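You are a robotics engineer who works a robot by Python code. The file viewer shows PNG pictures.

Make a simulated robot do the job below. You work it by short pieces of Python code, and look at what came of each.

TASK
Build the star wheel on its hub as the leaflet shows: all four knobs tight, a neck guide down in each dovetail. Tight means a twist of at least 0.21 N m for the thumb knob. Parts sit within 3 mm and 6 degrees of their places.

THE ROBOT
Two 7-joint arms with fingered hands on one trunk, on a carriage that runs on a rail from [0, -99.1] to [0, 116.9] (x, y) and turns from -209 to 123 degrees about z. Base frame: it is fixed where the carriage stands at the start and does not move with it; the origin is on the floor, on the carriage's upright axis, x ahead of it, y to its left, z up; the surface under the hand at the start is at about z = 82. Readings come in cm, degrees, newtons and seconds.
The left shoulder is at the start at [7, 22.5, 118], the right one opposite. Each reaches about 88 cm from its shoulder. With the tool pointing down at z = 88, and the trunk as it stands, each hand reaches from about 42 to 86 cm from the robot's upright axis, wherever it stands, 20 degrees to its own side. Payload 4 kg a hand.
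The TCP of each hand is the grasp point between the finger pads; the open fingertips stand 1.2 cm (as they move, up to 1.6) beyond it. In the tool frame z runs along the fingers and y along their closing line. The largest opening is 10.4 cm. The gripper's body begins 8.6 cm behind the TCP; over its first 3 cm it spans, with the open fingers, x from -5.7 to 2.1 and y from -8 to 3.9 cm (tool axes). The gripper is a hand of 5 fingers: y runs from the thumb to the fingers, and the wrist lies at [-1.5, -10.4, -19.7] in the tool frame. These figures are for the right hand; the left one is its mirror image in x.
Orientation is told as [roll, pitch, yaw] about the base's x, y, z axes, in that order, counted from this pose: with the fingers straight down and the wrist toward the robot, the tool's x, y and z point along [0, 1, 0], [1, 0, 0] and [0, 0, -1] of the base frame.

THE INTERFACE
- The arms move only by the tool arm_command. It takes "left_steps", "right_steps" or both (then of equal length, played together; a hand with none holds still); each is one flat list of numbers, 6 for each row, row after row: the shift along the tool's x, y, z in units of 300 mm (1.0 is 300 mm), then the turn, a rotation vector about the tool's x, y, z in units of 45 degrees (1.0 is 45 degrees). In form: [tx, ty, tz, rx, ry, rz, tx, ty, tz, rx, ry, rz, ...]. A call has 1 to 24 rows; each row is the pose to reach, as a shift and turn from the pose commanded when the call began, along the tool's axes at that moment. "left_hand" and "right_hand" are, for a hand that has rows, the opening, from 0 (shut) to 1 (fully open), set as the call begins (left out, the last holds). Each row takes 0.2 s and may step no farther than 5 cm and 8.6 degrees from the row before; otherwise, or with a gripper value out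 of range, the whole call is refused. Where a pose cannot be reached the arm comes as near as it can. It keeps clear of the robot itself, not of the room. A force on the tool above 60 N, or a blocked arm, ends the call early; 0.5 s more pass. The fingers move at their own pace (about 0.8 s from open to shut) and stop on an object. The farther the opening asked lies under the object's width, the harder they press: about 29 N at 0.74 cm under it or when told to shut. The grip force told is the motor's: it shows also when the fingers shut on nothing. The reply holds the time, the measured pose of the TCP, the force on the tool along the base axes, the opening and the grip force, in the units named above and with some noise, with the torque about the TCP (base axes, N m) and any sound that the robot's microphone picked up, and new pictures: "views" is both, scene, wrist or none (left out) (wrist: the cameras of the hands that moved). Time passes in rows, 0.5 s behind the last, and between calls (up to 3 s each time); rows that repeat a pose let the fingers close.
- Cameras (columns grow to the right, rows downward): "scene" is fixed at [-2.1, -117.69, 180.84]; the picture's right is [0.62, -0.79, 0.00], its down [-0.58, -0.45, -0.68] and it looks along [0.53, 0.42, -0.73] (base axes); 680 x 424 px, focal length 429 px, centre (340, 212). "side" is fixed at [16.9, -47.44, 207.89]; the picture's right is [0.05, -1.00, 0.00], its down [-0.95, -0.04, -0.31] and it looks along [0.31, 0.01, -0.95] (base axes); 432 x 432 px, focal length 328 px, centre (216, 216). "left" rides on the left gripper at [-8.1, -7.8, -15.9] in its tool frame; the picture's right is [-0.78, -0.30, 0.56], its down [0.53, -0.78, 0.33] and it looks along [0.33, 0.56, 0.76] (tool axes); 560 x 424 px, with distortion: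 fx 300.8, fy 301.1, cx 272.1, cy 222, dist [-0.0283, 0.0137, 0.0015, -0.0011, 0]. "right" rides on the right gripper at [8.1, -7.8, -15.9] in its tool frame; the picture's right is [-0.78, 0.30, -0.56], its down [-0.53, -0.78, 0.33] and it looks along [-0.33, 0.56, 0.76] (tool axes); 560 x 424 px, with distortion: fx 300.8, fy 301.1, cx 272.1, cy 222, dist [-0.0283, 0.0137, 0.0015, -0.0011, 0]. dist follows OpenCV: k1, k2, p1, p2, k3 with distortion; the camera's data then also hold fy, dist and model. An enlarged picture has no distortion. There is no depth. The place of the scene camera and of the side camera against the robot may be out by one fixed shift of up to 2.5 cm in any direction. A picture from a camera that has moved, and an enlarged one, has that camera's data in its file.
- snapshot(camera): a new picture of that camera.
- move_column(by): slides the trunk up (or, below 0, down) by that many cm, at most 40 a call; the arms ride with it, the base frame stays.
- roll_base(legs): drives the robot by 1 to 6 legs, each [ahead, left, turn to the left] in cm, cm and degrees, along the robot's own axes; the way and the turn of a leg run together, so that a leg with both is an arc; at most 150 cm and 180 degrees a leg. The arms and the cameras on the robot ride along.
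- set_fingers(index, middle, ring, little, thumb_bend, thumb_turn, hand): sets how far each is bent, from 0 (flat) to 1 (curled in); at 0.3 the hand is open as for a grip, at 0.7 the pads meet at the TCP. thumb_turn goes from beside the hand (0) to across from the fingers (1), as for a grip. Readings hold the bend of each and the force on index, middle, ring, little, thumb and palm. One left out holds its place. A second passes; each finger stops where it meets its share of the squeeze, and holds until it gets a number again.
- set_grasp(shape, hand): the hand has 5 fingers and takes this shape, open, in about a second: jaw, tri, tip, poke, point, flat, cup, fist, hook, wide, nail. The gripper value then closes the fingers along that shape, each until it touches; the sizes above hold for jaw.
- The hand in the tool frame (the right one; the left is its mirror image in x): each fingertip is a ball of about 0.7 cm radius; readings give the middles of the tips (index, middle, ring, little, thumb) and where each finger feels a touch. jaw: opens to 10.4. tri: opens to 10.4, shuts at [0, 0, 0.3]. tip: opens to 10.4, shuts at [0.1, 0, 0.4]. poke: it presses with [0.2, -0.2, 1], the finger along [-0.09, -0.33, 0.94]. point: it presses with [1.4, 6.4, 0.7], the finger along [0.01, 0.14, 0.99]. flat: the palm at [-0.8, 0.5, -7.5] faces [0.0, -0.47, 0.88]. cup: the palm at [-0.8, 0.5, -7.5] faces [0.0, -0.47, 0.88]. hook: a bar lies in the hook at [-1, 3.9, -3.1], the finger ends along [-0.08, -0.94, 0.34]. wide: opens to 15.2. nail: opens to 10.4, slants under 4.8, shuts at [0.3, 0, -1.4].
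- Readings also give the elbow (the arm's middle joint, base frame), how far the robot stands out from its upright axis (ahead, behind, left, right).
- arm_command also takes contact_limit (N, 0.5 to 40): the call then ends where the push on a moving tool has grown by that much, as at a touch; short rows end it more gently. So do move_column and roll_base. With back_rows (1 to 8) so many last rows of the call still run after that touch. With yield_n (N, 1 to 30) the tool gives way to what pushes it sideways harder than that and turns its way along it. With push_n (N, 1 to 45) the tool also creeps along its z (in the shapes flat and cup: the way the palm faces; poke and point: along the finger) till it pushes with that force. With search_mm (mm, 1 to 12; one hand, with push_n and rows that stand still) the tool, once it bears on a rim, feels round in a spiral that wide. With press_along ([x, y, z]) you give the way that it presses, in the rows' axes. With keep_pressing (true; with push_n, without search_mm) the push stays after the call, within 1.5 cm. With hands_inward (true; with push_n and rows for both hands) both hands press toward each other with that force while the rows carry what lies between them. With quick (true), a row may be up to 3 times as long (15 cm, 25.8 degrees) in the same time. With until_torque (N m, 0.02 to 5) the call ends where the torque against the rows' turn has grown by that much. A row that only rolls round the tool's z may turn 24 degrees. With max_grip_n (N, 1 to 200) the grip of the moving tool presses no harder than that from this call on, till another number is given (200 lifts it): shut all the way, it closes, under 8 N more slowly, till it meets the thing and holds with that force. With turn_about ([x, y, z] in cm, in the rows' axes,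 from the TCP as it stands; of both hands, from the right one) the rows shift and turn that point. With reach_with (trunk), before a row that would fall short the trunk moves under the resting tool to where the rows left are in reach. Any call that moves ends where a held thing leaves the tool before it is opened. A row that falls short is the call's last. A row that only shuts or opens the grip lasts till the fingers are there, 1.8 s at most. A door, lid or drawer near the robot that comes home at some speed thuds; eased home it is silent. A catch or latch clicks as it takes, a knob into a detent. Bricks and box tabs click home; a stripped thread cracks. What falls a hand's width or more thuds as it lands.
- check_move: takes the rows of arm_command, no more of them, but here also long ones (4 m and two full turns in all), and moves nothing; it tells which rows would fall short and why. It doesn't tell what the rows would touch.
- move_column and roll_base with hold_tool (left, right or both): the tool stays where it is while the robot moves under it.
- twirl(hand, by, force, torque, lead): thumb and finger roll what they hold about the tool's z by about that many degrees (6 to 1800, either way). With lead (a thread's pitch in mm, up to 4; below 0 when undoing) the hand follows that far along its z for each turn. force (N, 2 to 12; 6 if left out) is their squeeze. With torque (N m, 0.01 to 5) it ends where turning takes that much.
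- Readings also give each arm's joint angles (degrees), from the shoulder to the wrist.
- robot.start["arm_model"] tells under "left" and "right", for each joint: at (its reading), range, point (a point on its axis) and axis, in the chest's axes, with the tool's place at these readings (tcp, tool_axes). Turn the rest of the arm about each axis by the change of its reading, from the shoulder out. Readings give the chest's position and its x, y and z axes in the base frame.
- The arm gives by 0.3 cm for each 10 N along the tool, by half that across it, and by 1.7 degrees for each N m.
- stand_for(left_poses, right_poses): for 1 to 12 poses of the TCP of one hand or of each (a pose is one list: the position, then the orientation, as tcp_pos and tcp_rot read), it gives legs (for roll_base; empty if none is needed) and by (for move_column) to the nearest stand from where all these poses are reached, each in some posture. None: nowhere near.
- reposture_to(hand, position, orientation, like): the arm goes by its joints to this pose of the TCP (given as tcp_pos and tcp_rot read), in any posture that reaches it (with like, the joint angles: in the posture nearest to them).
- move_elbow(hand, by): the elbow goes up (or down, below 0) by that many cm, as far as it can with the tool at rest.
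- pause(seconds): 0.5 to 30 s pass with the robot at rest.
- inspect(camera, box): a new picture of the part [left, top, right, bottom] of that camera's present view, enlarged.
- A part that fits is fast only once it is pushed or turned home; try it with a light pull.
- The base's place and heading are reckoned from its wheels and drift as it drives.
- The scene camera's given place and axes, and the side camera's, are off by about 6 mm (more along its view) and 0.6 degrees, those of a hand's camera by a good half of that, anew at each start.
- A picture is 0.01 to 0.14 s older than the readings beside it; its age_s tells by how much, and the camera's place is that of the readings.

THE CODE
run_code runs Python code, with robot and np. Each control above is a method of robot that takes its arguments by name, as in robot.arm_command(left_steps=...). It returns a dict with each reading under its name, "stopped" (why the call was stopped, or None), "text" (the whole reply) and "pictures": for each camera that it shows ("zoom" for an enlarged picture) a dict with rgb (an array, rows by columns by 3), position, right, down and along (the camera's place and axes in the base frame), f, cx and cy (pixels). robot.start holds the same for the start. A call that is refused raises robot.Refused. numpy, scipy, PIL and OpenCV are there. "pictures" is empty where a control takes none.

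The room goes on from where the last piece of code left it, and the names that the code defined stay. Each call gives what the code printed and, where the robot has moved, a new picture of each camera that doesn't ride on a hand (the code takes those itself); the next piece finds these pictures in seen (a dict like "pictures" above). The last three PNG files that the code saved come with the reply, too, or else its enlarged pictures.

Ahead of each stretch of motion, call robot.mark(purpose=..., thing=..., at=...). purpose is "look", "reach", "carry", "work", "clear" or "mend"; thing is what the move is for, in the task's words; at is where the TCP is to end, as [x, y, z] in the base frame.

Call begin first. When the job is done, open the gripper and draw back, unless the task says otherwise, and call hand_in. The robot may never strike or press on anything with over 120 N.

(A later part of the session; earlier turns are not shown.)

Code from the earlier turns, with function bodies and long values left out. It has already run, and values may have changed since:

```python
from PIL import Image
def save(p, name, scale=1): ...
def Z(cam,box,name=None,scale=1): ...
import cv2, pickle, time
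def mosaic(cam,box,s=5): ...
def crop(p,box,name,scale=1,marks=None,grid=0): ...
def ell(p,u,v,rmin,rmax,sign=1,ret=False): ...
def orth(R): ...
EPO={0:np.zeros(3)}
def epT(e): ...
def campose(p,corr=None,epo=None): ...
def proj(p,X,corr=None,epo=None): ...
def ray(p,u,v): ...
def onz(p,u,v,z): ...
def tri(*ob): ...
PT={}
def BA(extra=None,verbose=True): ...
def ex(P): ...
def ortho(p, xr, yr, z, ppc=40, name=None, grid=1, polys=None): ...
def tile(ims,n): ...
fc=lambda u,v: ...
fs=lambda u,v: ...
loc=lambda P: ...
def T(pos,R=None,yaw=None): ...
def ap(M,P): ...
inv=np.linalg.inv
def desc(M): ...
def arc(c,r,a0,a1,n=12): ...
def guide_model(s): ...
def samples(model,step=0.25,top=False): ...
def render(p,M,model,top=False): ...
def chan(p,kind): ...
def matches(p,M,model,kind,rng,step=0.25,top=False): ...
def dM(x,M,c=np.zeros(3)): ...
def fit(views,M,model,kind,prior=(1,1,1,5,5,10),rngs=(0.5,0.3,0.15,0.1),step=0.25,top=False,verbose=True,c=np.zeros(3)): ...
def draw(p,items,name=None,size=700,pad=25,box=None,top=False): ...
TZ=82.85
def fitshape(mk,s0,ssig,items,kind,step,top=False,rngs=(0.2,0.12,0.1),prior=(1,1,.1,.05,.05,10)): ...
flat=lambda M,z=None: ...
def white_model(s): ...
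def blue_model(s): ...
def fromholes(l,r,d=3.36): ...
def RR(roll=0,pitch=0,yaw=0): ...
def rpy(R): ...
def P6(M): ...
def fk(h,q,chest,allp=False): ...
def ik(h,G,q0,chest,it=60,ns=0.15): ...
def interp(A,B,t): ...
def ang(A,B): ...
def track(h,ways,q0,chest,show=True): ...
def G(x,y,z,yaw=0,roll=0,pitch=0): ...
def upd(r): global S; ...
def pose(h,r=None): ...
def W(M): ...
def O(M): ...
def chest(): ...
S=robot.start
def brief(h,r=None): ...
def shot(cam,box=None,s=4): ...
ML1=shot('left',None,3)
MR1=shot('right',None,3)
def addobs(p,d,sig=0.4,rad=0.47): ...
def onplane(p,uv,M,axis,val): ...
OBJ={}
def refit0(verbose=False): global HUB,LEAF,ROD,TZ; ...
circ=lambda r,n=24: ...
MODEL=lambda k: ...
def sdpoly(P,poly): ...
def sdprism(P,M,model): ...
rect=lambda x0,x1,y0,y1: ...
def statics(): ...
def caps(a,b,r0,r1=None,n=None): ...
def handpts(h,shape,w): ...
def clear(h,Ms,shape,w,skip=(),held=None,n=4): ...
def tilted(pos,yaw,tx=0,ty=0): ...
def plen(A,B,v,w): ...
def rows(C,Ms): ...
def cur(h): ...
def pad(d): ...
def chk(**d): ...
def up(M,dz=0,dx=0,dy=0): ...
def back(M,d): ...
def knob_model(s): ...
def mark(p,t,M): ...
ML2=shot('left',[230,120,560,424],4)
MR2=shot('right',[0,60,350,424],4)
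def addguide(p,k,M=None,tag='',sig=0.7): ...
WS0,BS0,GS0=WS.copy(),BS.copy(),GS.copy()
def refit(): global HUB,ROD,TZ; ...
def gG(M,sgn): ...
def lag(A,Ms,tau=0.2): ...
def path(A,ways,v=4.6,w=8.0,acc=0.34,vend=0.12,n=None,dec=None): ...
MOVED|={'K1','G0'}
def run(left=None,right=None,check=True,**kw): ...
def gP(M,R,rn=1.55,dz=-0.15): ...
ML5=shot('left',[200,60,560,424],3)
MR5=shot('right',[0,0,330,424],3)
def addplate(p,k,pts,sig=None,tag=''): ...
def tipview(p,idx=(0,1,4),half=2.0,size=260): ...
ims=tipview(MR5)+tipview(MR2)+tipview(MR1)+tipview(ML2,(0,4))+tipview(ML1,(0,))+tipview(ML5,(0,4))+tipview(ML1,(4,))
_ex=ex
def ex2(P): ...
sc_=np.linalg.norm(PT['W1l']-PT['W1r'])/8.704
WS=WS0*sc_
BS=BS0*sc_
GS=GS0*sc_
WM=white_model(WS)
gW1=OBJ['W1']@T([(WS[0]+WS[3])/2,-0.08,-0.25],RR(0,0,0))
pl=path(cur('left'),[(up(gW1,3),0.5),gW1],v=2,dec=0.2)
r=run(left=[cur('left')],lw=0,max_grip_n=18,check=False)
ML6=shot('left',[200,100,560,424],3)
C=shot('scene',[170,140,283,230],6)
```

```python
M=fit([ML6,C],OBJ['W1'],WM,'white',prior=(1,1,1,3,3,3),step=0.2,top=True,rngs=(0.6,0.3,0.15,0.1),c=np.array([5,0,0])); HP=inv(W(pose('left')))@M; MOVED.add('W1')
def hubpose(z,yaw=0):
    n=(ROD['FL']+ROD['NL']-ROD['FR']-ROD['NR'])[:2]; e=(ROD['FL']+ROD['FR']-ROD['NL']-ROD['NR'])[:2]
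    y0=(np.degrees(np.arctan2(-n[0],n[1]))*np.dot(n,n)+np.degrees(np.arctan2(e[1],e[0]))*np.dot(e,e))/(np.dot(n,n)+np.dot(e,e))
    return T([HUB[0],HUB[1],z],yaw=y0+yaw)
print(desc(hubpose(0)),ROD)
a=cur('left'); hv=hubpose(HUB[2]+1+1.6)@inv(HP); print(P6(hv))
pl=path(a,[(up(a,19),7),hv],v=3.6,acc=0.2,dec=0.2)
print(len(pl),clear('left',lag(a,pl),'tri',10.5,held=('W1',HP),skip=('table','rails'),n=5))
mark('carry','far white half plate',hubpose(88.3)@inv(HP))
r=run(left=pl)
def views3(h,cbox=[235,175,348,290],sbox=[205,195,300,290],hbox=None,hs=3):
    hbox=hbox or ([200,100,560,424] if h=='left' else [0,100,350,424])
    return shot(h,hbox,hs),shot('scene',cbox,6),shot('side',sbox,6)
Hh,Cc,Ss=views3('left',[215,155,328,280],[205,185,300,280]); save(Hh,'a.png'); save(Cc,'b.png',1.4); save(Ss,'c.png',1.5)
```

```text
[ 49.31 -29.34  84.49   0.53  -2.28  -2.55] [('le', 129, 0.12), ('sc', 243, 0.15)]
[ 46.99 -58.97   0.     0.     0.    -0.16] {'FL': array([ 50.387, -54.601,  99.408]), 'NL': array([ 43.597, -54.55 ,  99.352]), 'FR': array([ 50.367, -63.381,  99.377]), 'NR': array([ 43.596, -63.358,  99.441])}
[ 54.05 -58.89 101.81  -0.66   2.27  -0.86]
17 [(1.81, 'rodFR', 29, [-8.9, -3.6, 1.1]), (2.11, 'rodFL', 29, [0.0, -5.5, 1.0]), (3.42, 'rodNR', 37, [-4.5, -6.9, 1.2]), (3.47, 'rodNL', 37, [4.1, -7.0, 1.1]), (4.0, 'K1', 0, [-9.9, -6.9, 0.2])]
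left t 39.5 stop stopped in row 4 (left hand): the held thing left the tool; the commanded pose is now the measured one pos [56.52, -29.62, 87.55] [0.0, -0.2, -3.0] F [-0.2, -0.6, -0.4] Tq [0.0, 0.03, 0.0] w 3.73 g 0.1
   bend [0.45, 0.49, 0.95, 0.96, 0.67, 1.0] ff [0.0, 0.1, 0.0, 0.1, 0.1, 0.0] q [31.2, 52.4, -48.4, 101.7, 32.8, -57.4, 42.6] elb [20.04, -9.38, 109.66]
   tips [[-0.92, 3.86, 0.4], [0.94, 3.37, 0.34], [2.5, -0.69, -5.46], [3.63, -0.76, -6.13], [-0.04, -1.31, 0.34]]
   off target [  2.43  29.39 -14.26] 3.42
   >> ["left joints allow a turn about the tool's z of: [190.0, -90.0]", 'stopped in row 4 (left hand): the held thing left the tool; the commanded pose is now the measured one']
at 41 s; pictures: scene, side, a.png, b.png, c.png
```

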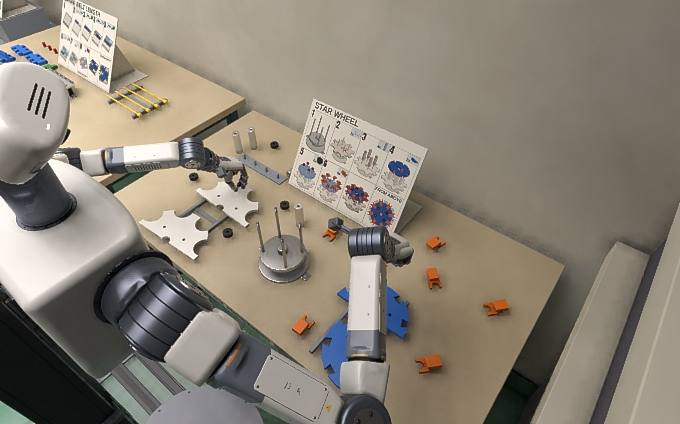

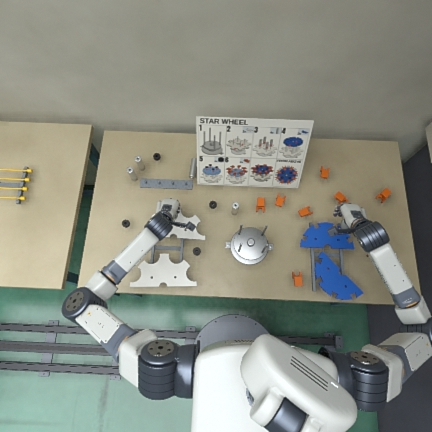

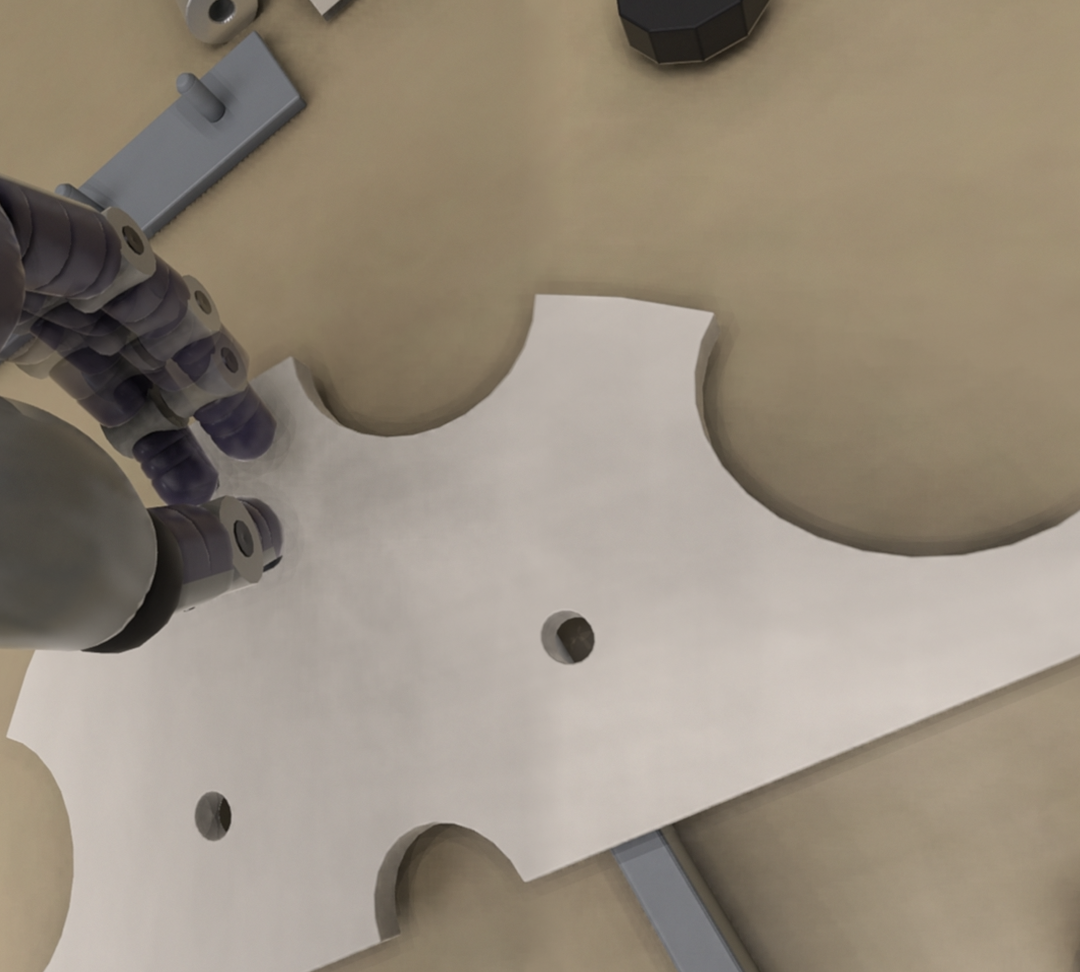

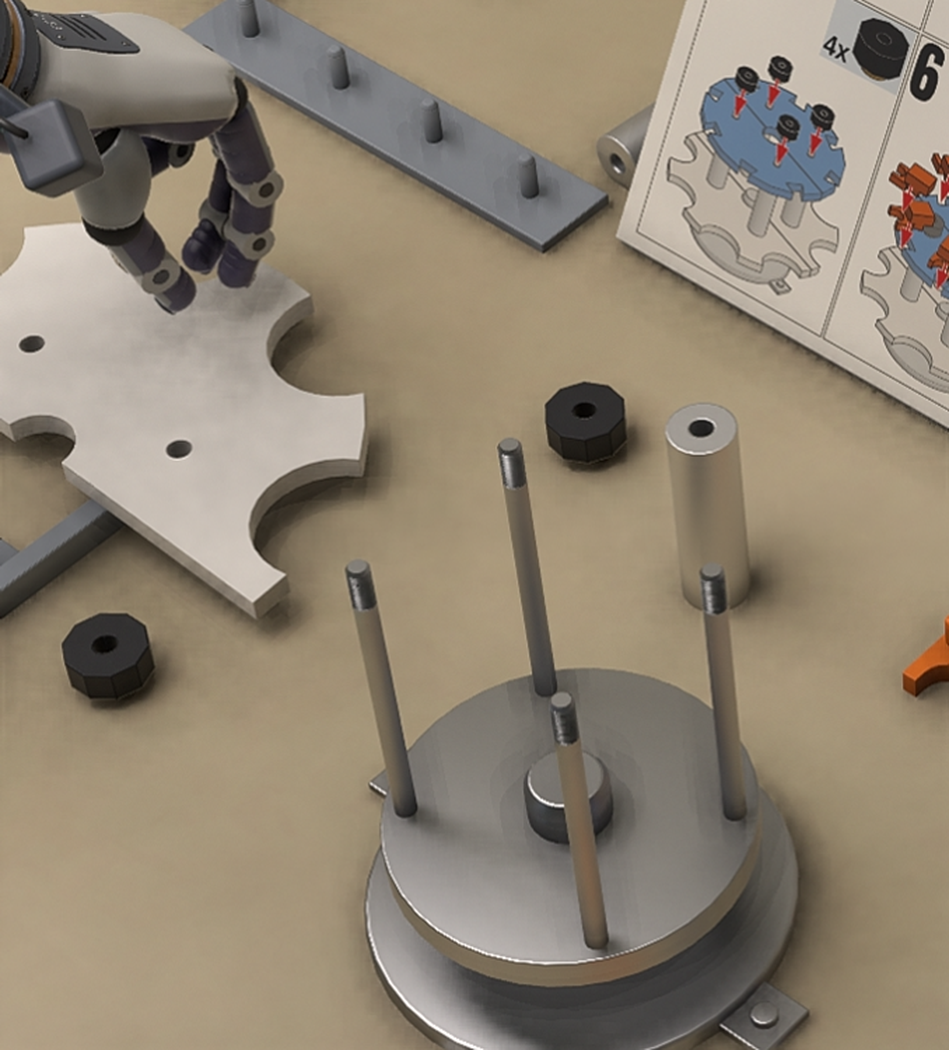

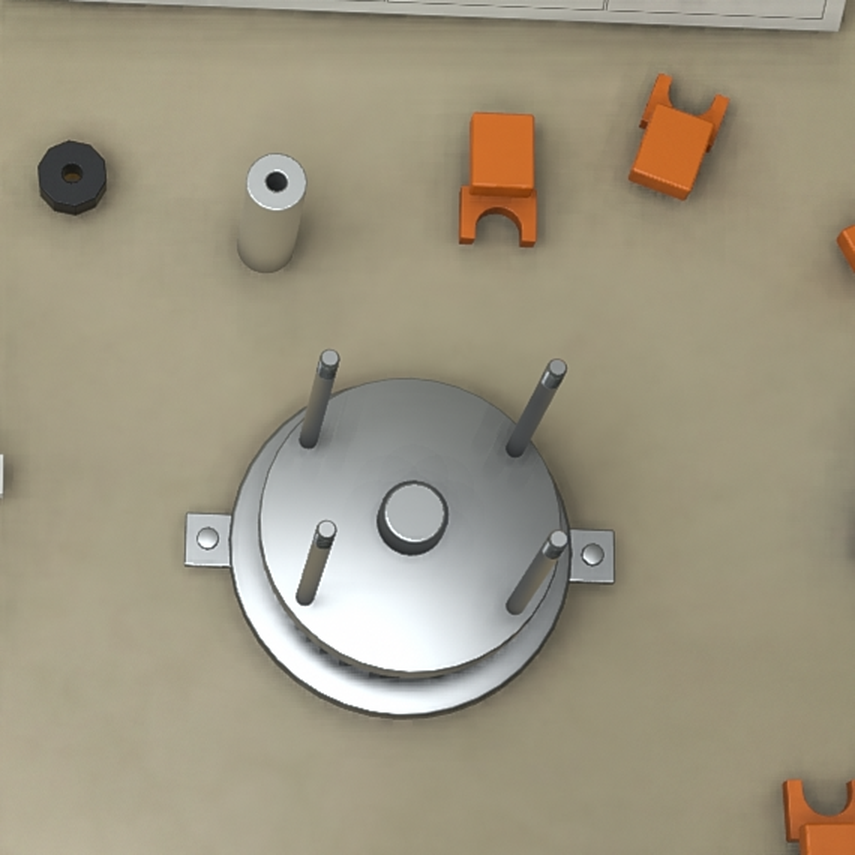

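```python
M=fit([Hh],flat(OBJ['W1']),WM,'white',prior=(1,1,1,1,1,3),step=0.2,top=True,rngs=(0.9,0.6,0.3,0.15,0.1),c=np.array([5,0,0]))
M=fit([ML5],flat(OBJ['W1']),WM,'white',prior=(1,1,1,1,1,3),step=0.2,top=True,rngs=(0.9,0.6,0.3,0.15,0.1),c=np.array([5,0,0]))
M=fit([ML6],flat(OBJ['W1']),WM,'white',prior=(1,1,1,3,3,3),step=0.2,top=True,rngs=(0.9,0.6,0.3,0.15,0.1),c=np.array([5,0,0]))
# better rod tips from the clear side and scene views
def rodfit(p,X):
    u=proj(p,X); r0=0.3*p['f']/np.linalg.norm(X-campose(p)[1]); return u
ims=[]
for p in(Ss,Cc,ML2):
    for k in(('FL','FR','NL','NR') if p is not ML2 else ('FL',)):
        u=proj(p,ROD[k]); hw=20 if p is not ML2 else 70; a=crop(p,[u[0]-hw,u[1]-hw,u[0]+hw,u[1]+hw],None,150/hw).copy(); o=np.array([int(u[0]-hw),int(u[1]-hw)])
        for rr,dz in((0.28,0),(0.4,-0.15)):
            q=proj(p,np.c_[circ(rr)+ROD[k][:2],np.full(24,ROD[k][2]+dz)]); cv2.polylines(a,[(((q-o)*150/hw-0.5)*8).astype(np.int32)],True,(0,255,0),1,cv2.LINE_AA,3)
        ims.append(a)
Image.fromarray(tile(ims,4)).save('a.png')
def ex2(P): return _ex(P)+[(P['W1l'][2]-84.38)/0.03]
BA(ex2,verbose=True)
```

```text
[ 48.64 -29.22  84.75  -0.08   0.05  -2.19] [('le', 211, 0.06)]
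[ 49.58 -28.99  84.66  -0.02  -0.04  -3.53] [('le', 269, 0.06)]
[ 49.36 -29.29  84.78   0.21  -0.09  -2.97] [('le', 149, 0.03)]
cost 37.976580380290116 shift [-0.079  0.11   0.918]
scene [ 0.894  0.064 -0.289] [ 0.088 -0.623 -2.025]
side [0.169 0.138 0.126] [-0.493 -0.249 -0.4  ]
left [-0.142 -0.102  0.03 ] [-0.013  0.428  0.337]
right [ 0.107  0.038 -0.169] [-0.235  0.196  0.036]
epoch 1 [0.124 0.229] -0.12978372587520817
B1l [ 50.393 -84.546  84.414] [0.11 0.08 0.06] [('si', 0.1), ('sc', 0.1), ('ri', 0.2), ('ri', 0.3)]
B1r [ 50.396 -93.33   84.413] [0.12 0.09 0.06] [('si', 0.1), ('sc', 0.1), ('ri', 0.0), ('ri', 0.1), ('ri', 0.1)]
B2l [ 38.953 -88.643  84.411] [0.11 0.08 0.06] [('si', 0.1), ('sc', 0.0), ('ri', 0.2), ('ri', 0.2)]
B2r [ 32.595 -94.699  84.364] [0.12 0.09 0.08] [('si', 0.0), ('sc', 0.0)]
G0_0 [ 60.686 -65.475  84.423] [0.09 0.08 0.06] [('le', 0.3), ('le', 0.4), ('si', 0.6), ('sc', 0.2)]
G0_1 [ 60.439 -62.783  84.412] [0.09 0.08 0.06] [('le', 0.4), ('le', 0.5), ('si', 0.5), ('sc', 0.2)]
G0_2 [ 55.107 -64.637  83.036] [0.09 0.08 0.06] [('le', 0.4), ('le', 0.1), ('si', 0.8), ('sc', 0.0)]
G1_0 [ 64.346 -69.055  84.346] [0.1  0.09 0.06] [('ri', 0.4), ('si', 0.1), ('sc', 0.2), ('ri', 0.1), ('le', 0.2)]
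G1_1 [ 63.437 -71.583  84.345] [0.1  0.09 0.06] [('ri', 0.2), ('si', 0.1), ('sc', 0.1), ('ri', 0.2), ('le', 0.3)]
G1_2 [ 69.007 -72.161  82.993] [0.1  0.09 0.07] [('ri', 0.1), ('si', 0.1), ('sc', 0.2), ('ri', 0.1), ('le', 0.2)]
G2_0 [ 61.846 -78.358  84.372] [0.11 0.09 0.07] [('ri', 0.3), ('si', 0.4), ('sc', 0.0), ('ri', 0.1)]
G2_1 [ 59.467 -79.589  84.351] [0.11 0.09 0.07] [('ri', 0.5), ('si', 0.3), ('sc', 0.1), ('ri', 0.1)]
G2_2 [ 63.165 -83.816  83.025] [0.11 0.09 0.07] [('ri', 0.3), ('si', 0.3), ('sc', 0.1), ('ri', 0.3)]
G3_0 [ 77.478 -88.233  84.396] [0.13 0.11 0.07] [('ri', 0.3), ('le', 0.1), ('si', 0.2), ('sc', 0.2)]
G3_1 [ 76.817 -90.85   84.388] [0.13 0.11 0.07] [('ri', 0.3), ('le', 0.2), ('si', 0.2), ('sc', 0.2)]
G3_2 [ 82.468 -90.888  83.015] [0.13 0.11 0.08] [('ri', 0.1), ('le', 0.3), ('si', 0.1), ('sc', 0.0)]
G5_0 [  71.554 -116.638   84.41 ] [0.17 0.12 0.09] [('ri', 0.0), ('si', 0.2), ('sc', 0.1)]
G5_1 [  73.356 -114.633   84.42 ] [0.16 0.12 0.09] [('ri', 0.1), ('si', 0.2), ('sc', 0.1)]
G5_2 [  68.379 -111.967   83.052] [0.16 0.11 0.09] [('ri', 0.2), ('si', 0.1), ('sc', 0.1)]
G6_0 [  47.01  -110.559   84.416] [0.15 0.1  0.09] [('ri', 0.2), ('si', 0.1), ('sc', 0.0)]
G6_1 [  48.853 -108.589   84.427] [0.14 0.1  0.08] [('ri', 0.3), ('si', 0.1), ('sc', 0.1)]
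G6_2 [  43.943 -105.83    83.03 ] [0.14 0.1  0.08] [('ri', 0.2), ('si', 0.1), ('sc', 0.2)]
G7_0 [ 36.16  -69.008  84.413] [0.08 0.07 0.07] [('ri', 0.3), ('si', 0.1), ('sc', 0.2)]
G7_1 [ 36.236 -71.697  84.399] [0.09 0.07 0.07] [('ri', 0.4), ('si', 0.2), ('sc', 0.2)]
G7_2 [ 41.706 -70.212  83.   ] [0.09 0.07 0.07] [('ri', 0.5), ('si', 0.2), ('sc', 0.4)]
K1 [ 44.582 -44.967  83.918] [0.06 0.07 0.05] [('si', 0.3), ('sc', 0.3), ('ri', 0.2), ('ri', 0.3)]
K2 [ 54.291 -52.068  83.914] [0.07 0.07 0.05] [('sc', 0.1), ('ri', 0.1), ('le', 0.4), ('le', 0.4)]
K3 [ 83.978 -19.007  83.932] [0.09 0.11 0.05] [('si', 0.2), ('sc', 0.2), ('ri', 0.1), ('le', 0.2)]
K4 [53.699 -9.674 83.918] [0.08 0.09 0.06] [('si', 0.1), ('le', 0.1)]
S1 [ 60.769 -52.798  90.513] [0.08 0.08 0.05] [('si', 0.4), ('sc', 0.1), ('ri', 0.2), ('le', 0.3), ('le', 0.6)]
S2 [ 73.943 -10.456  90.496] [0.09 0.1  0.05] [('si', 0.2), ('sc', 0.1), ('le', 0.1), ('le', 0.4)]
S3 [ 79.005 -13.068  90.504] [0.09 0.11 0.05] [('si', 0.1), ('sc', 0.2), ('le', 0.0)]
S4e [ 75.006 -34.539  83.376] [0.09 0.1  0.09] [('si', 0.0), ('ri', 0.3), ('le', 0.5)]
W1_0 [ 49.024 -38.964  84.403] [0.06 0.07 0.05] [('le', 0.1), ('si', 0.2), ('sc', 0.0), ('ri', 0.1)]
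W1_1 [ 59.336 -33.57   84.407] [0.07 0.08 0.06] [('le', 0.0), ('si', 0.0), ('sc', 0.0), ('ri', 0.0)]
W1_2 [ 52.703 -27.145  84.395] [0.07 0.08 0.06] [('le', 0.0), ('si', 0.1), ('sc', 0.0), ('ri', 0.0)]
W1l [ 53.245 -24.774  84.385] [0.07 0.08 0.03] [('si', 0.0), ('sc', 0.0), ('ri', 0.0)]
W1r [ 52.709 -33.548  84.393] [0.07 0.07 0.04] [('si', 0.1), ('sc', 0.1), ('ri', 0.0)]
W2r [ 33.296 -31.153  84.384] [0.06 0.07 0.04] [('si', 0.1), ('sc', 0.1)]
leafTR [ 87.23  -78.906 108.575] [0.12 0.11 0.08] [('si', 0.3), ('sc', 0.3), ('le', 0.1)]
rodFL [ 50.401 -54.584  99.146] [0.07 0.07 0.05] [('sc', 0.2), ('si', 0.6), ('le', 0.1)]
rodFR [ 50.39  -63.365  99.112] [0.08 0.08 0.06] [('sc', 0.0), ('si', 0.0)]
rodNL [ 43.609 -54.535  99.086] [0.07 0.07 0.05] [('sc', 0.3), ('ri', 0.2)]
rodNR [ 43.615 -63.347  99.175] [0.08 0.07 0.06] [('sc', 0.1), ('si', 0.1)]
at 41 s; pictures: a.png
```

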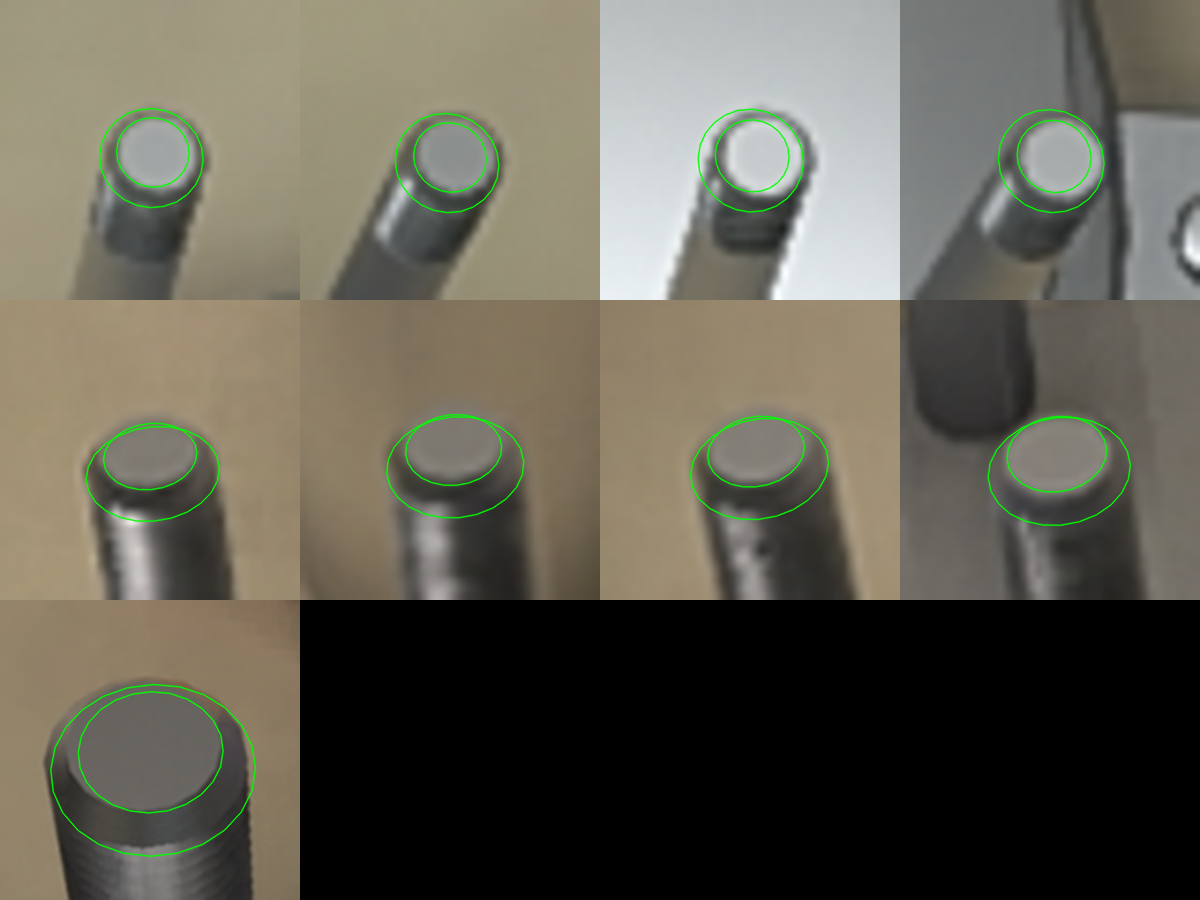

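```python
def ex2(P): return _ex(P)+[(P['W1l'][2]-84.43)/0.03]
BA(ex2,verbose=False); refit()
for k in('K1','K2'): OBJ[k][2,3]=TZ
for k in('G0','G7'): OBJ[k][2,3]=TZ+0.05
S1s=shot('side',[135,200,210,275],6); C1=shot('scene',[170,160,283,230],6)
M0=T([48.65,-29.2,PT['W1l'][2]],yaw=-2.2)
for vs in([Hh],[C1],[Hh,C1,S1s]): M=fit(vs,M0,WM,'white',prior=(1,1,.03,.05,.05,3),step=0.2,top=True,rngs=(0.5,0.3,0.15,0.1),c=np.array([5,0,0]))
OBJ['W1']=flat(M,PT['W1l'][2])
gW1=OBJ['W1']@T([(WS[0]+WS[3])/2,0,-0.45],RR(0,0,0)); print(P6(gW1),TZ)
mark('mend','far white half plate',gW1)
r=upd(robot.set_fingers(index=0.19,middle=0.21,thumb_bend=0.19,hand='left')); brief('left')
```

```text
[ 48.64 -29.18  84.54  -0.07   0.01  -2.15] [('le', 211, 0.05)]
[ 48.58 -29.18  84.44  -0.02  -0.02  -2.07] [('sc', 324, 0.01)]
[ 48.62 -29.16  84.37   0.1   -0.64  -2.03] [('le', 211, 0.3), ('sc', 321, 0.14), ('si', 222, 0.32)]
[ 55.63 -29.41  83.98   0.     0.    -2.03] 82.11387545144063
left t 42.2 stop None pos [56.55, -29.45, 87.48] [0.0, -0.2, -3.0] F [1.1, 0.1, 0.3] Tq [-0.06, 0.01, 0.01] w 10.55 g 0.1
   bend [0.35, 0.35, 0.95, 0.96, 0.27, 1.0] ff [0.0, 0.0, 0.0, 0.0, 0.0, 0.0] q [31.2, 52.4, -48.4, 101.7, 32.8, -57.4, 42.6] elb [19.89, -9.15, 110.07]
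   tips [[-0.77, 5.26, 0.41], [1.04, 5.14, 0.92], [2.5, -0.69, -5.46], [3.63, -0.76, -6.13], [0.78, -6.64, -0.22]]
at 42 s; pictures: scene, side, 246_zoom.png, 247_zoom.png, 248_zoom.png
```

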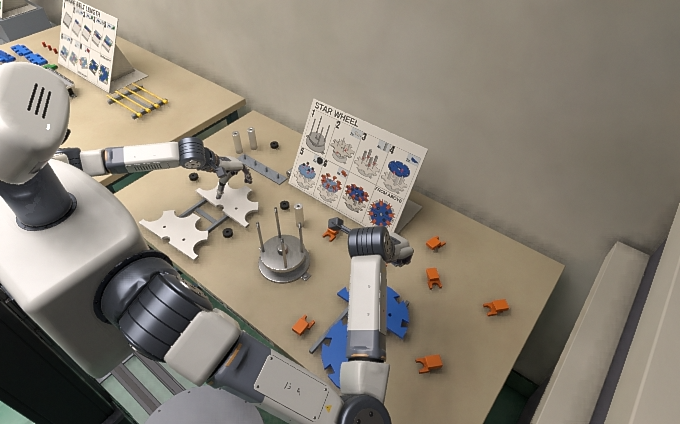

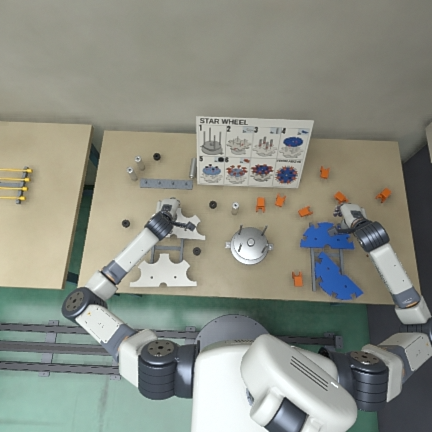

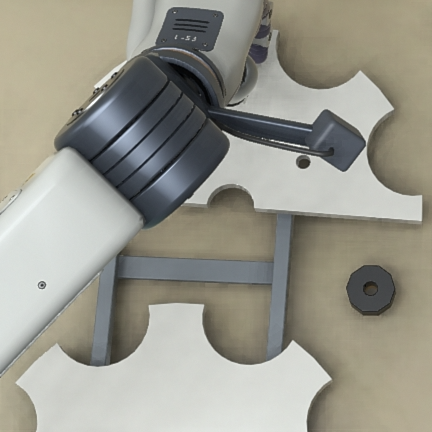

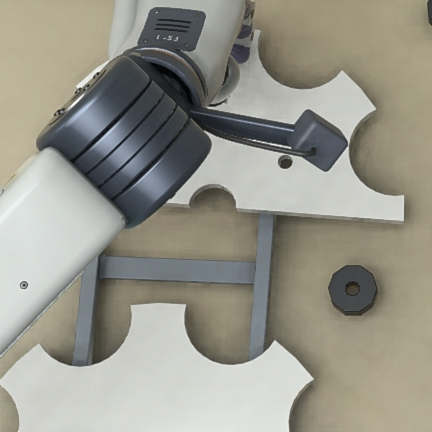

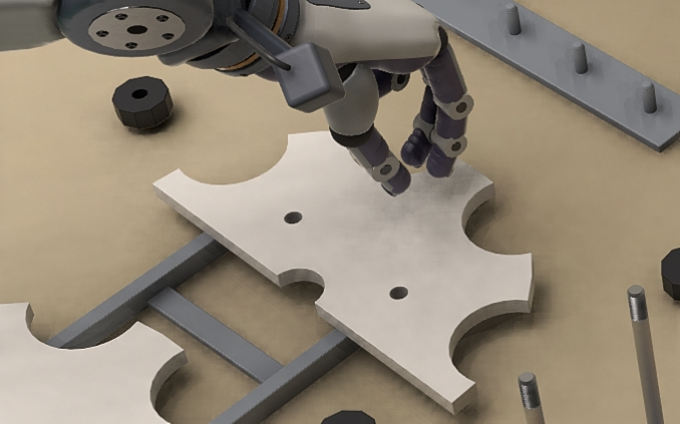

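```python
r=upd(robot.set_fingers(index=0.2,middle=0.22,thumb_bend=0.19,thumb_turn=0.96,hand='left')); brief('left')
save(shot('left',[200,150,400,400],2),'a.png')
```

```text
left t 43.4 stop None pos [56.55, -29.45, 87.48] [0.0, -0.2, -3.0] F [-0.7, 0.5, 0.0] Tq [0.0, -0.03, -0.02] w 12.6 g 0.1
   bend [0.2, 0.22, 0.95, 0.96, 0.22, 0.94] ff [0.0, 0.0, 0.0, 0.0, 0.0, 0.0] q [31.2, 52.4, -48.4, 101.7, 32.8, -57.4, 42.6] elb [19.89, -9.15, 110.07]
   tips [[-0.77, 7.19, -0.3], [1.09, 7.3, 0.14], [2.5, -0.69, -5.46], [3.63, -0.76, -6.13], [-0.67, -6.94, -0.24]]
at 43 s; pictures: scene, side, a.png
```

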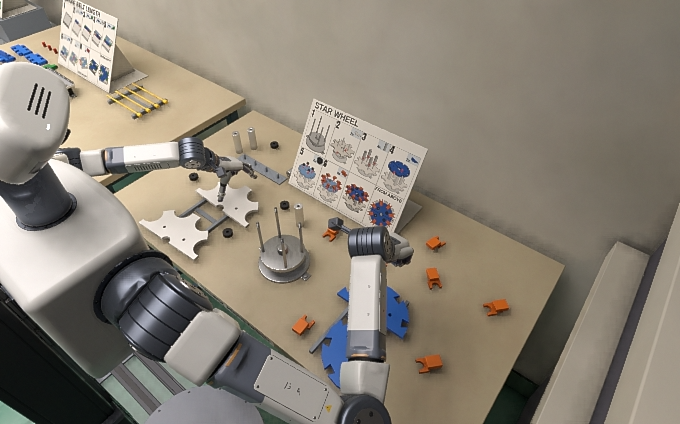

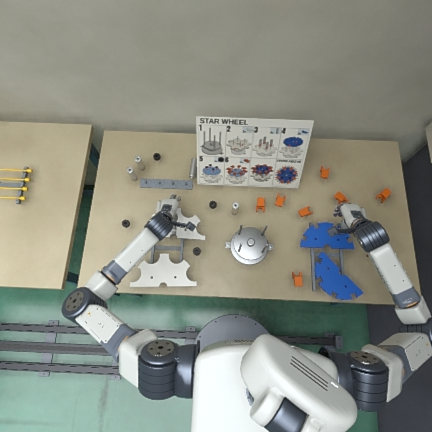

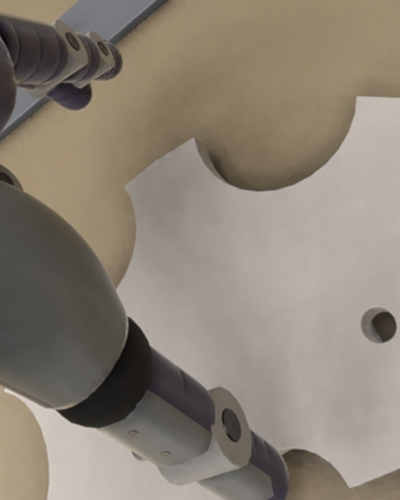

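```python
def touch(h='left'): print('  ',[l for l in S['text'].split('\n') if 'touch' in l and l.startswith(h)])
OBJ['W1']=T([48.62,-29.18,84.43],yaw=-2.12)
gW1=OBJ['W1']@T([(WS[0]+WS[3])/2-0.1,0.12,-0.47],RR(0,0,0))
pl=path(cur('left'),[(up(gW1,2.2),0.5),gW1],v=1.6,dec=0.2)
r=run(left=pl)
if np.linalg.norm(r['left_contact_force'])<3:
    r=run(left=[cur('left')]*2,lw=0,max_grip_n=20,check=False); touch()
ML6=shot('left',[200,100,560,424],2); save(ML6,'a.png',1.3)
M=fit([ML6],OBJ['W1'],WM,'white',prior=(1,1,1,3,3,3),step=0.2,top=True,rngs=(0.6,0.3,0.15,0.1),c=np.array([5,0,0])); HP=inv(W(pose('left')))@M; print(ap(HP,[[1.55,0,0],[12.47,0,0]]))
C=shot('scene',[170,160,283,230],6); save(C,'b.png',1.6)
M=fit([C],OBJ['W1'],WM,'white',prior=(1,1,.1,3,3,3),step=0.2,top=True,rngs=(0.6,0.3,0.15,0.1),c=np.array([5,0,0]))
```

```text
left t 45.0 stop None pos [55.42, -29.35, 83.73] [-0.2, -0.1, -1.8] F [-0.5, 0.1, -1.0] Tq [-0.01, -0.06, 0.02] w 12.53 g 0.0
   bend [0.21, 0.22, 0.95, 0.96, 0.22, 0.94] ff [0.0, 0.0, 0.0, 0.1, 0.0, 0.0] q [27.1, 51.3, -48.8, 99.7, 28.3, -54.0, 45.3] elb [18.92, -9.67, 108.65]
   tips [[-0.84, 7.13, -0.33], [1.09, 7.3, 0.14], [2.5, -0.69, -5.46], [3.63, -0.76, -6.13], [-0.67, -6.94, -0.24]]
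   off target [-0.06  0.07 -0.23] 0.29
   >> ["left joints allow a turn about the tool's z of: [190.0, -200.0]"]
left t 45.9 stop None pos [55.2, -29.35, 84.03] [-0.1, -0.1, -2.1] F [-1.1, -0.5, 3.3] Tq [0.02, 0.26, -0.05] w 10.18 g 20.2
   bend [0.3, 0.31, 0.97, 0.98, 0.29, 0.97] ff [9.8, 7.5, 0.0, 0.1, 19.7, 0.0] q [27.2, 51.4, -48.7, 100.0, 28.4, -54.2, 45.2] elb [18.92, -9.47, 108.67]
   tips [[-0.91, 5.94, 0.35], [0.92, 5.84, 0.39], [2.52, -0.68, -5.78], [3.62, -0.81, -6.36], [-0.03, -6.21, 0.06]]
   off target [-0.26  0.05  0.15] 0.19
   >> ["left joints allow a turn about the tool's z of: [190.0, -200.0]"]
   ['left_touch: [[-0.86, 5.3, -0.31], [0.88, 5.35, 0.43], -, -, [0.0, -5.64, -0.35]]']
[ 48.28 -29.05  84.58   0.23  -0.19  -2.79] [('le', 136, 0.03)]
[[-0.089 -5.422 -0.565]
 [-0.196  5.497 -0.582]]
[ 48.16 -29.12  84.46  -0.03  -0.06  -2.76] [('sc', 272, 0.01)]
at 46 s; pictures: scene, side, a.png, b.png
```

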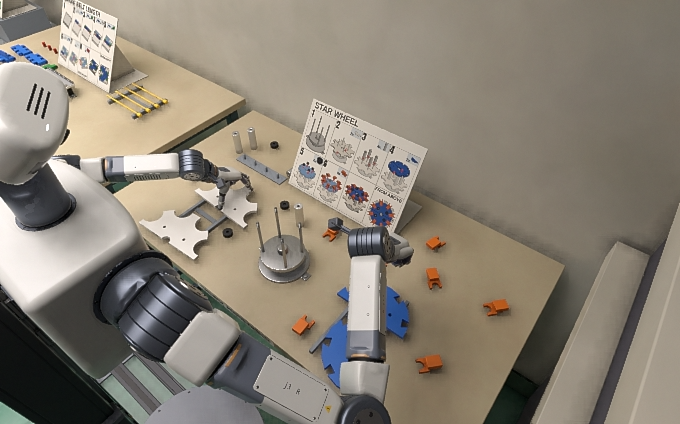

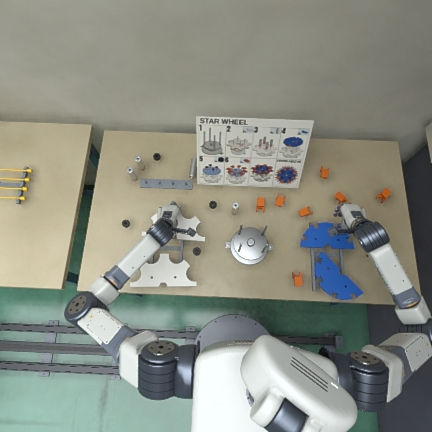

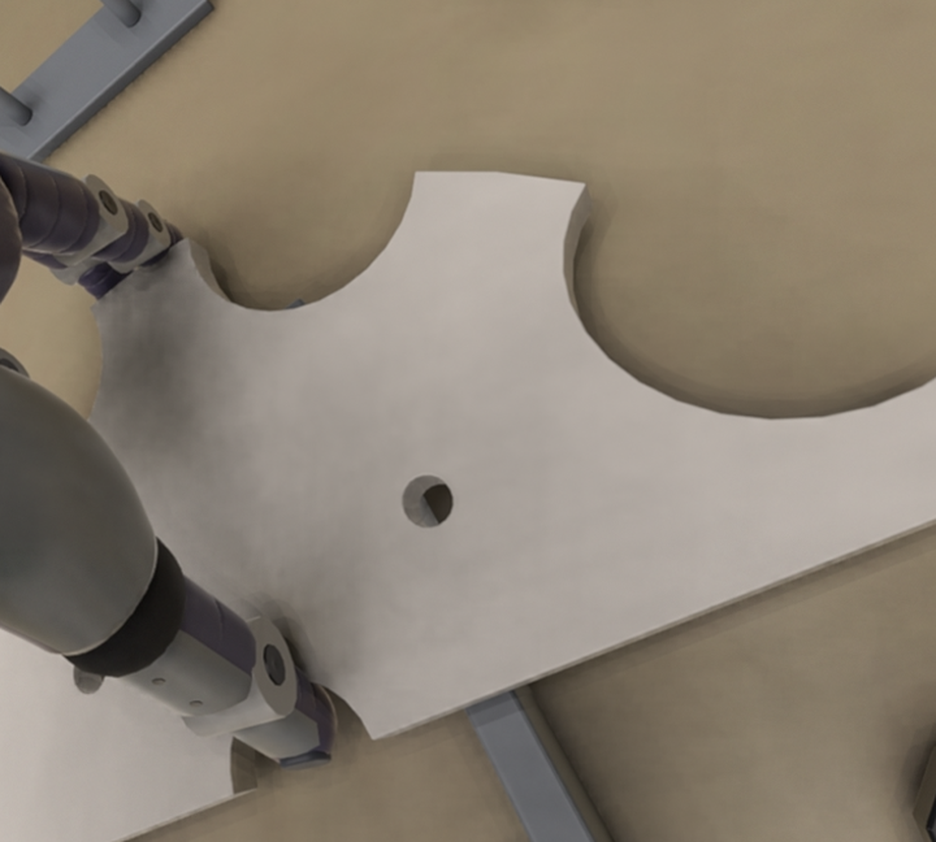

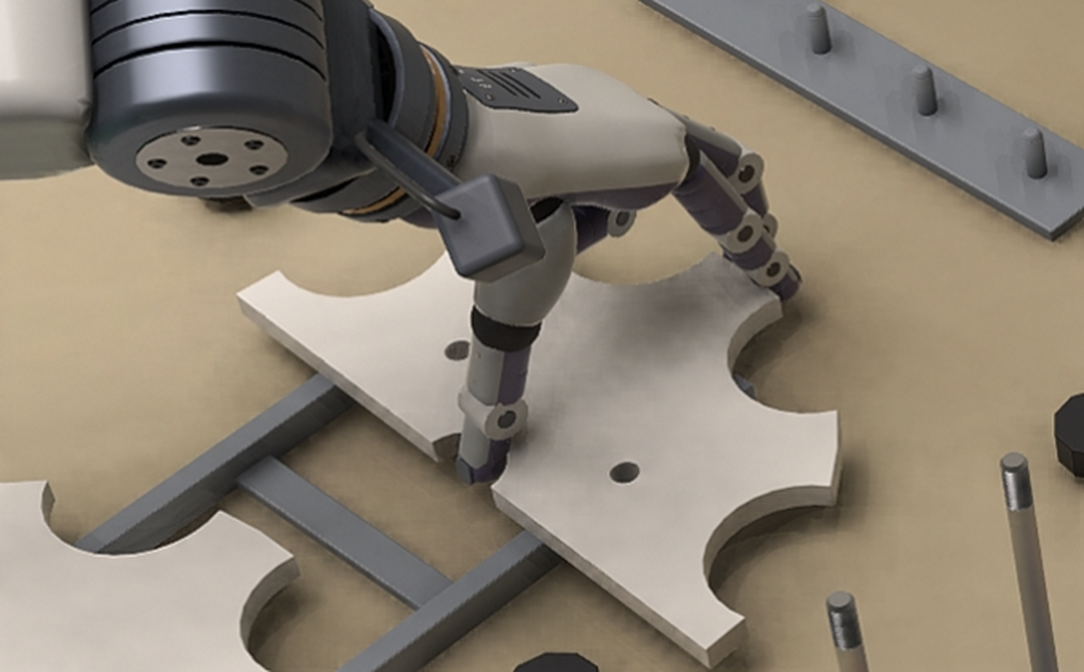

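```python
def inhand(h,k,Hk,s=2,box=None):
    p=shot(h,box or ([200,100,560,424] if h=='left' else [0,100,350,424]),s); wh=k[0]=='W'
    M=fit([p],W(pose(h))@Hk,MODEL(k),'white' if wh else 'blue',prior=(1,1,1,5,5,3),step=0.2,top=wh,rngs=(0.8,0.5,0.3,0.15,0.1),c=np.array([5,0,0]))
    Hk=inv(W(pose(h)))@M; print('  in hand',ap(Hk,[[1.55,0,0],[12.47 if wh else 10.4,0,0],[3.4,4.4,0],[3.4,-4.4,0]]).round(2).tolist()); return Hk,p
mark('carry','far white half plate',hubpose(88)@inv(HP))
a=cur('left'); r=run(left=path(a,[up(a,2.2)],v=0.8)); touch()
HP,p=inhand('left','W1',HP); HP,p=inhand('left','W1',HP); save(p,'a.png',1.3)
r=upd(robot.pause(seconds=0.5)); brief('left'); touch(); HP,p=inhand('left','W1',HP)
```

```text
left t 47.3 stop None pos [55.42, -29.39, 86.06] [-0.1, -0.1, -2.1] F [0.1, -0.7, -1.2] Tq [0.03, -0.02, -0.01] w 10.13 g 19.5
   bend [0.3, 0.31, 1.0, 1.0, 0.3, 0.96] ff [11.6, 9.0, 0.0, 0.0, 20.4, 0.0] q [28.4, 52.5, -48.0, 102.2, 30.2, -56.6, 44.8] elb [19.19, -9.23, 109.4]
   tips [[-0.77, 5.91, 0.21], [1.04, 5.77, 0.39], [2.5, -0.54, -6.49], [3.71, -0.48, -7.1], [-0.27, -6.11, 0.13]]
   off target [-0.04  0.01 -0.02] 0.19
   >> ["left joints allow a turn about the tool's z of: [190.0, -90.0]"]
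   ['left_touch: [[-0.86, 5.4, -0.26], [0.9, 5.34, 0.4], -, -, [-0.29, -5.54, -0.27]]']
[ 48.51 -29.24  86.25  -0.16  -1.22  -1.18] [('le', 156, 0.08)]
  in hand [[-0.2, -5.41, -0.23], [0.0, 5.51, -0.45], [4.24, -3.64, -0.27], [-4.56, -3.48, -0.27]]
[ 48.52 -29.24  86.23  -0.21  -1.25  -1.19] [('le', 139, 0.07)]
  in hand [[-0.19, -5.4, -0.21], [0.0, 5.52, -0.43], [4.24, -3.63, -0.24], [-4.56, -3.47, -0.26]]
left t 47.8 stop None pos [55.43, -29.36, 86.05] [0.1, -0.1, -2.1] F [0.9, 0.1, -2.8] Tq [-0.03, -0.05, -0.04] w 10.13 g 19.6
   bend [0.3, 0.31, 1.0, 1.0, 0.3, 0.96] ff [11.5, 9.0, 0.1, 0.1, 20.4, 0.0] q [28.5, 52.5, -48.0, 102.1, 30.3, -56.6, 44.8] elb [19.19, -9.23, 109.4]
   tips [[-0.77, 5.91, 0.21], [1.04, 5.77, 0.39], [2.51, -0.58, -6.62], [3.71, -0.48, -7.1], [-0.27, -6.11, 0.13]]
   ['left_touch: [[-0.82, 5.41, -0.36], [0.86, 5.27, 0.35], -, -, [-0.31, -5.53, -0.24]]']
[ 48.52 -29.21  86.23  -0.18  -1.21  -1.17] [('le', 136, 0.07)]
  in hand [[-0.2, -5.4, -0.22], [0.0, 5.51, -0.44], [4.23, -3.63, -0.24], [-4.57, -3.47, -0.28]]
at 48 s; pictures: scene, side, a.png
```

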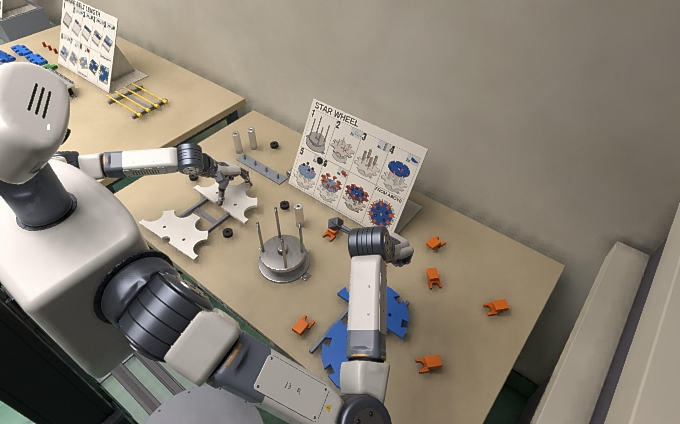

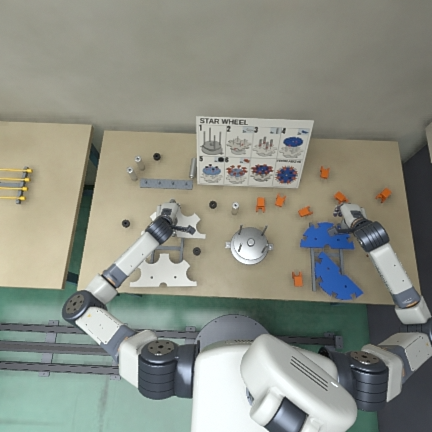

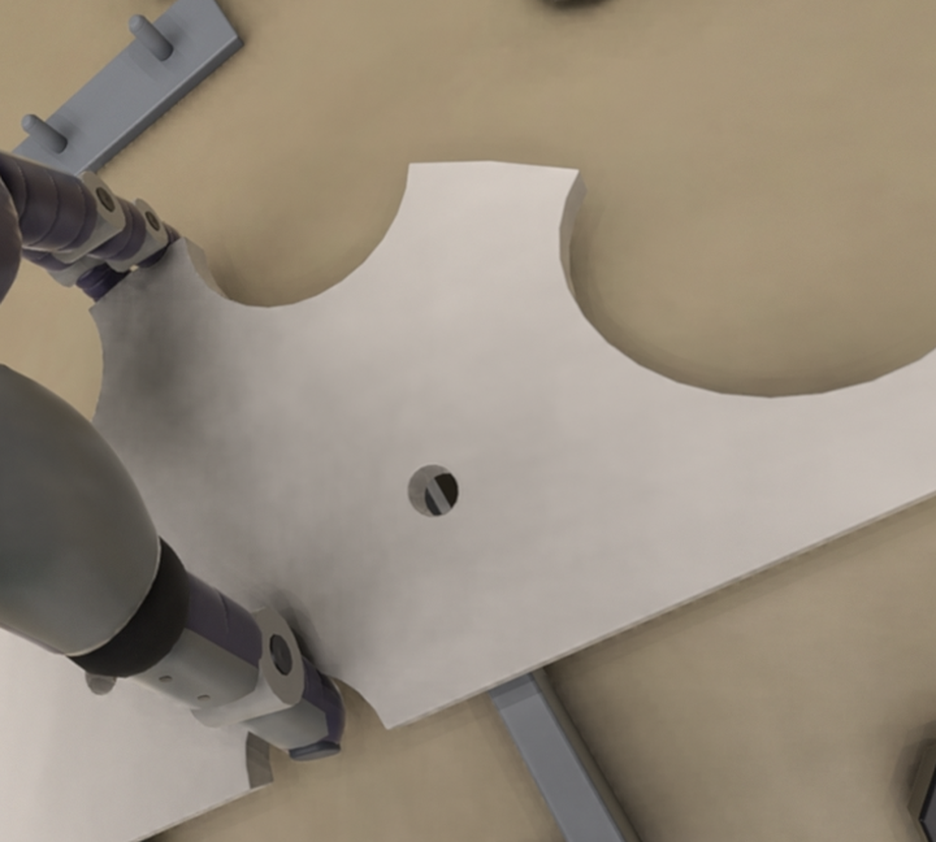

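```python
a=cur('left'); hv=hubpose(HUB[2]+1+1.2)@inv(HP); print(P6(hv))
pl=path(a,[(up(a,18),7),hv],v=3.4,acc=0.16,dec=0.16)
print(len(pl),clear('left',lag(a,pl),'tri',10.5,held=('W1',HP),skip=('table','rails'),n=3))
r=run(left=pl); touch()
HP,Hh=inhand('left','W1',HP,3)
Cc=shot('scene',[235,165,348,290],6); Ss=shot('side',[205,185,300,280],6); save(Hh,'a.png'); save(Cc,'b.png',1.4); save(Ss,'c.png',1.5)
```

```text
[ 53.95 -58.87 101.05   0.25   1.12  -1.18]
18 [(1.65, 'rodFR', 31, [-9.0, -3.4, 0.7]), (2.04, 'rodFL', 30, [-0.4, -5.4, 0.8]), (3.25, 'rodNR', 39, [-4.5, -6.8, 0.8])]
left t 51.9 stop None pos [54.0, -59.12, 101.03] [0.3, 1.1, -1.5] F [0.4, -0.3, -1.8] Tq [-0.03, -0.05, 0.0] w 10.13 g 19.8
   bend [0.31, 0.31, 1.0, 1.0, 0.3, 0.96] ff [10.8, 9.2, 0.0, 0.0, 20.0, 0.0] q [54.7, 14.0, -62.2, 104.4, 23.5, -100.0, 64.2] elb [35.28, -28.58, 109.52]
   tips [[-0.93, 5.94, 0.23], [0.94, 5.84, 0.46], [2.54, -0.43, -6.48], [3.71, -0.48, -7.1], [-0.27, -6.11, 0.13]]
   off target [ 0.03 -0.14 -0.02] 0.45
   >> ["left joints allow a turn about the tool's z of: [220.0, -110.0]"]
   ['left_touch: [[-0.75, 5.28, -0.29], [1.0, 5.34, 0.44], -, -, [-0.19, -5.52, -0.09]]']
[ 47.13 -58.94 102.06   4.56   0.07  -1.05] [('le', 91, 0.12)]
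  in hand [[-0.11, -5.32, -0.92], [0.01, 5.6, -1.12], [4.3, -3.52, -1.28], [-4.47, -3.42, -0.63]]
at 52 s; pictures: scene, side, a.png, b.png, c.png
```

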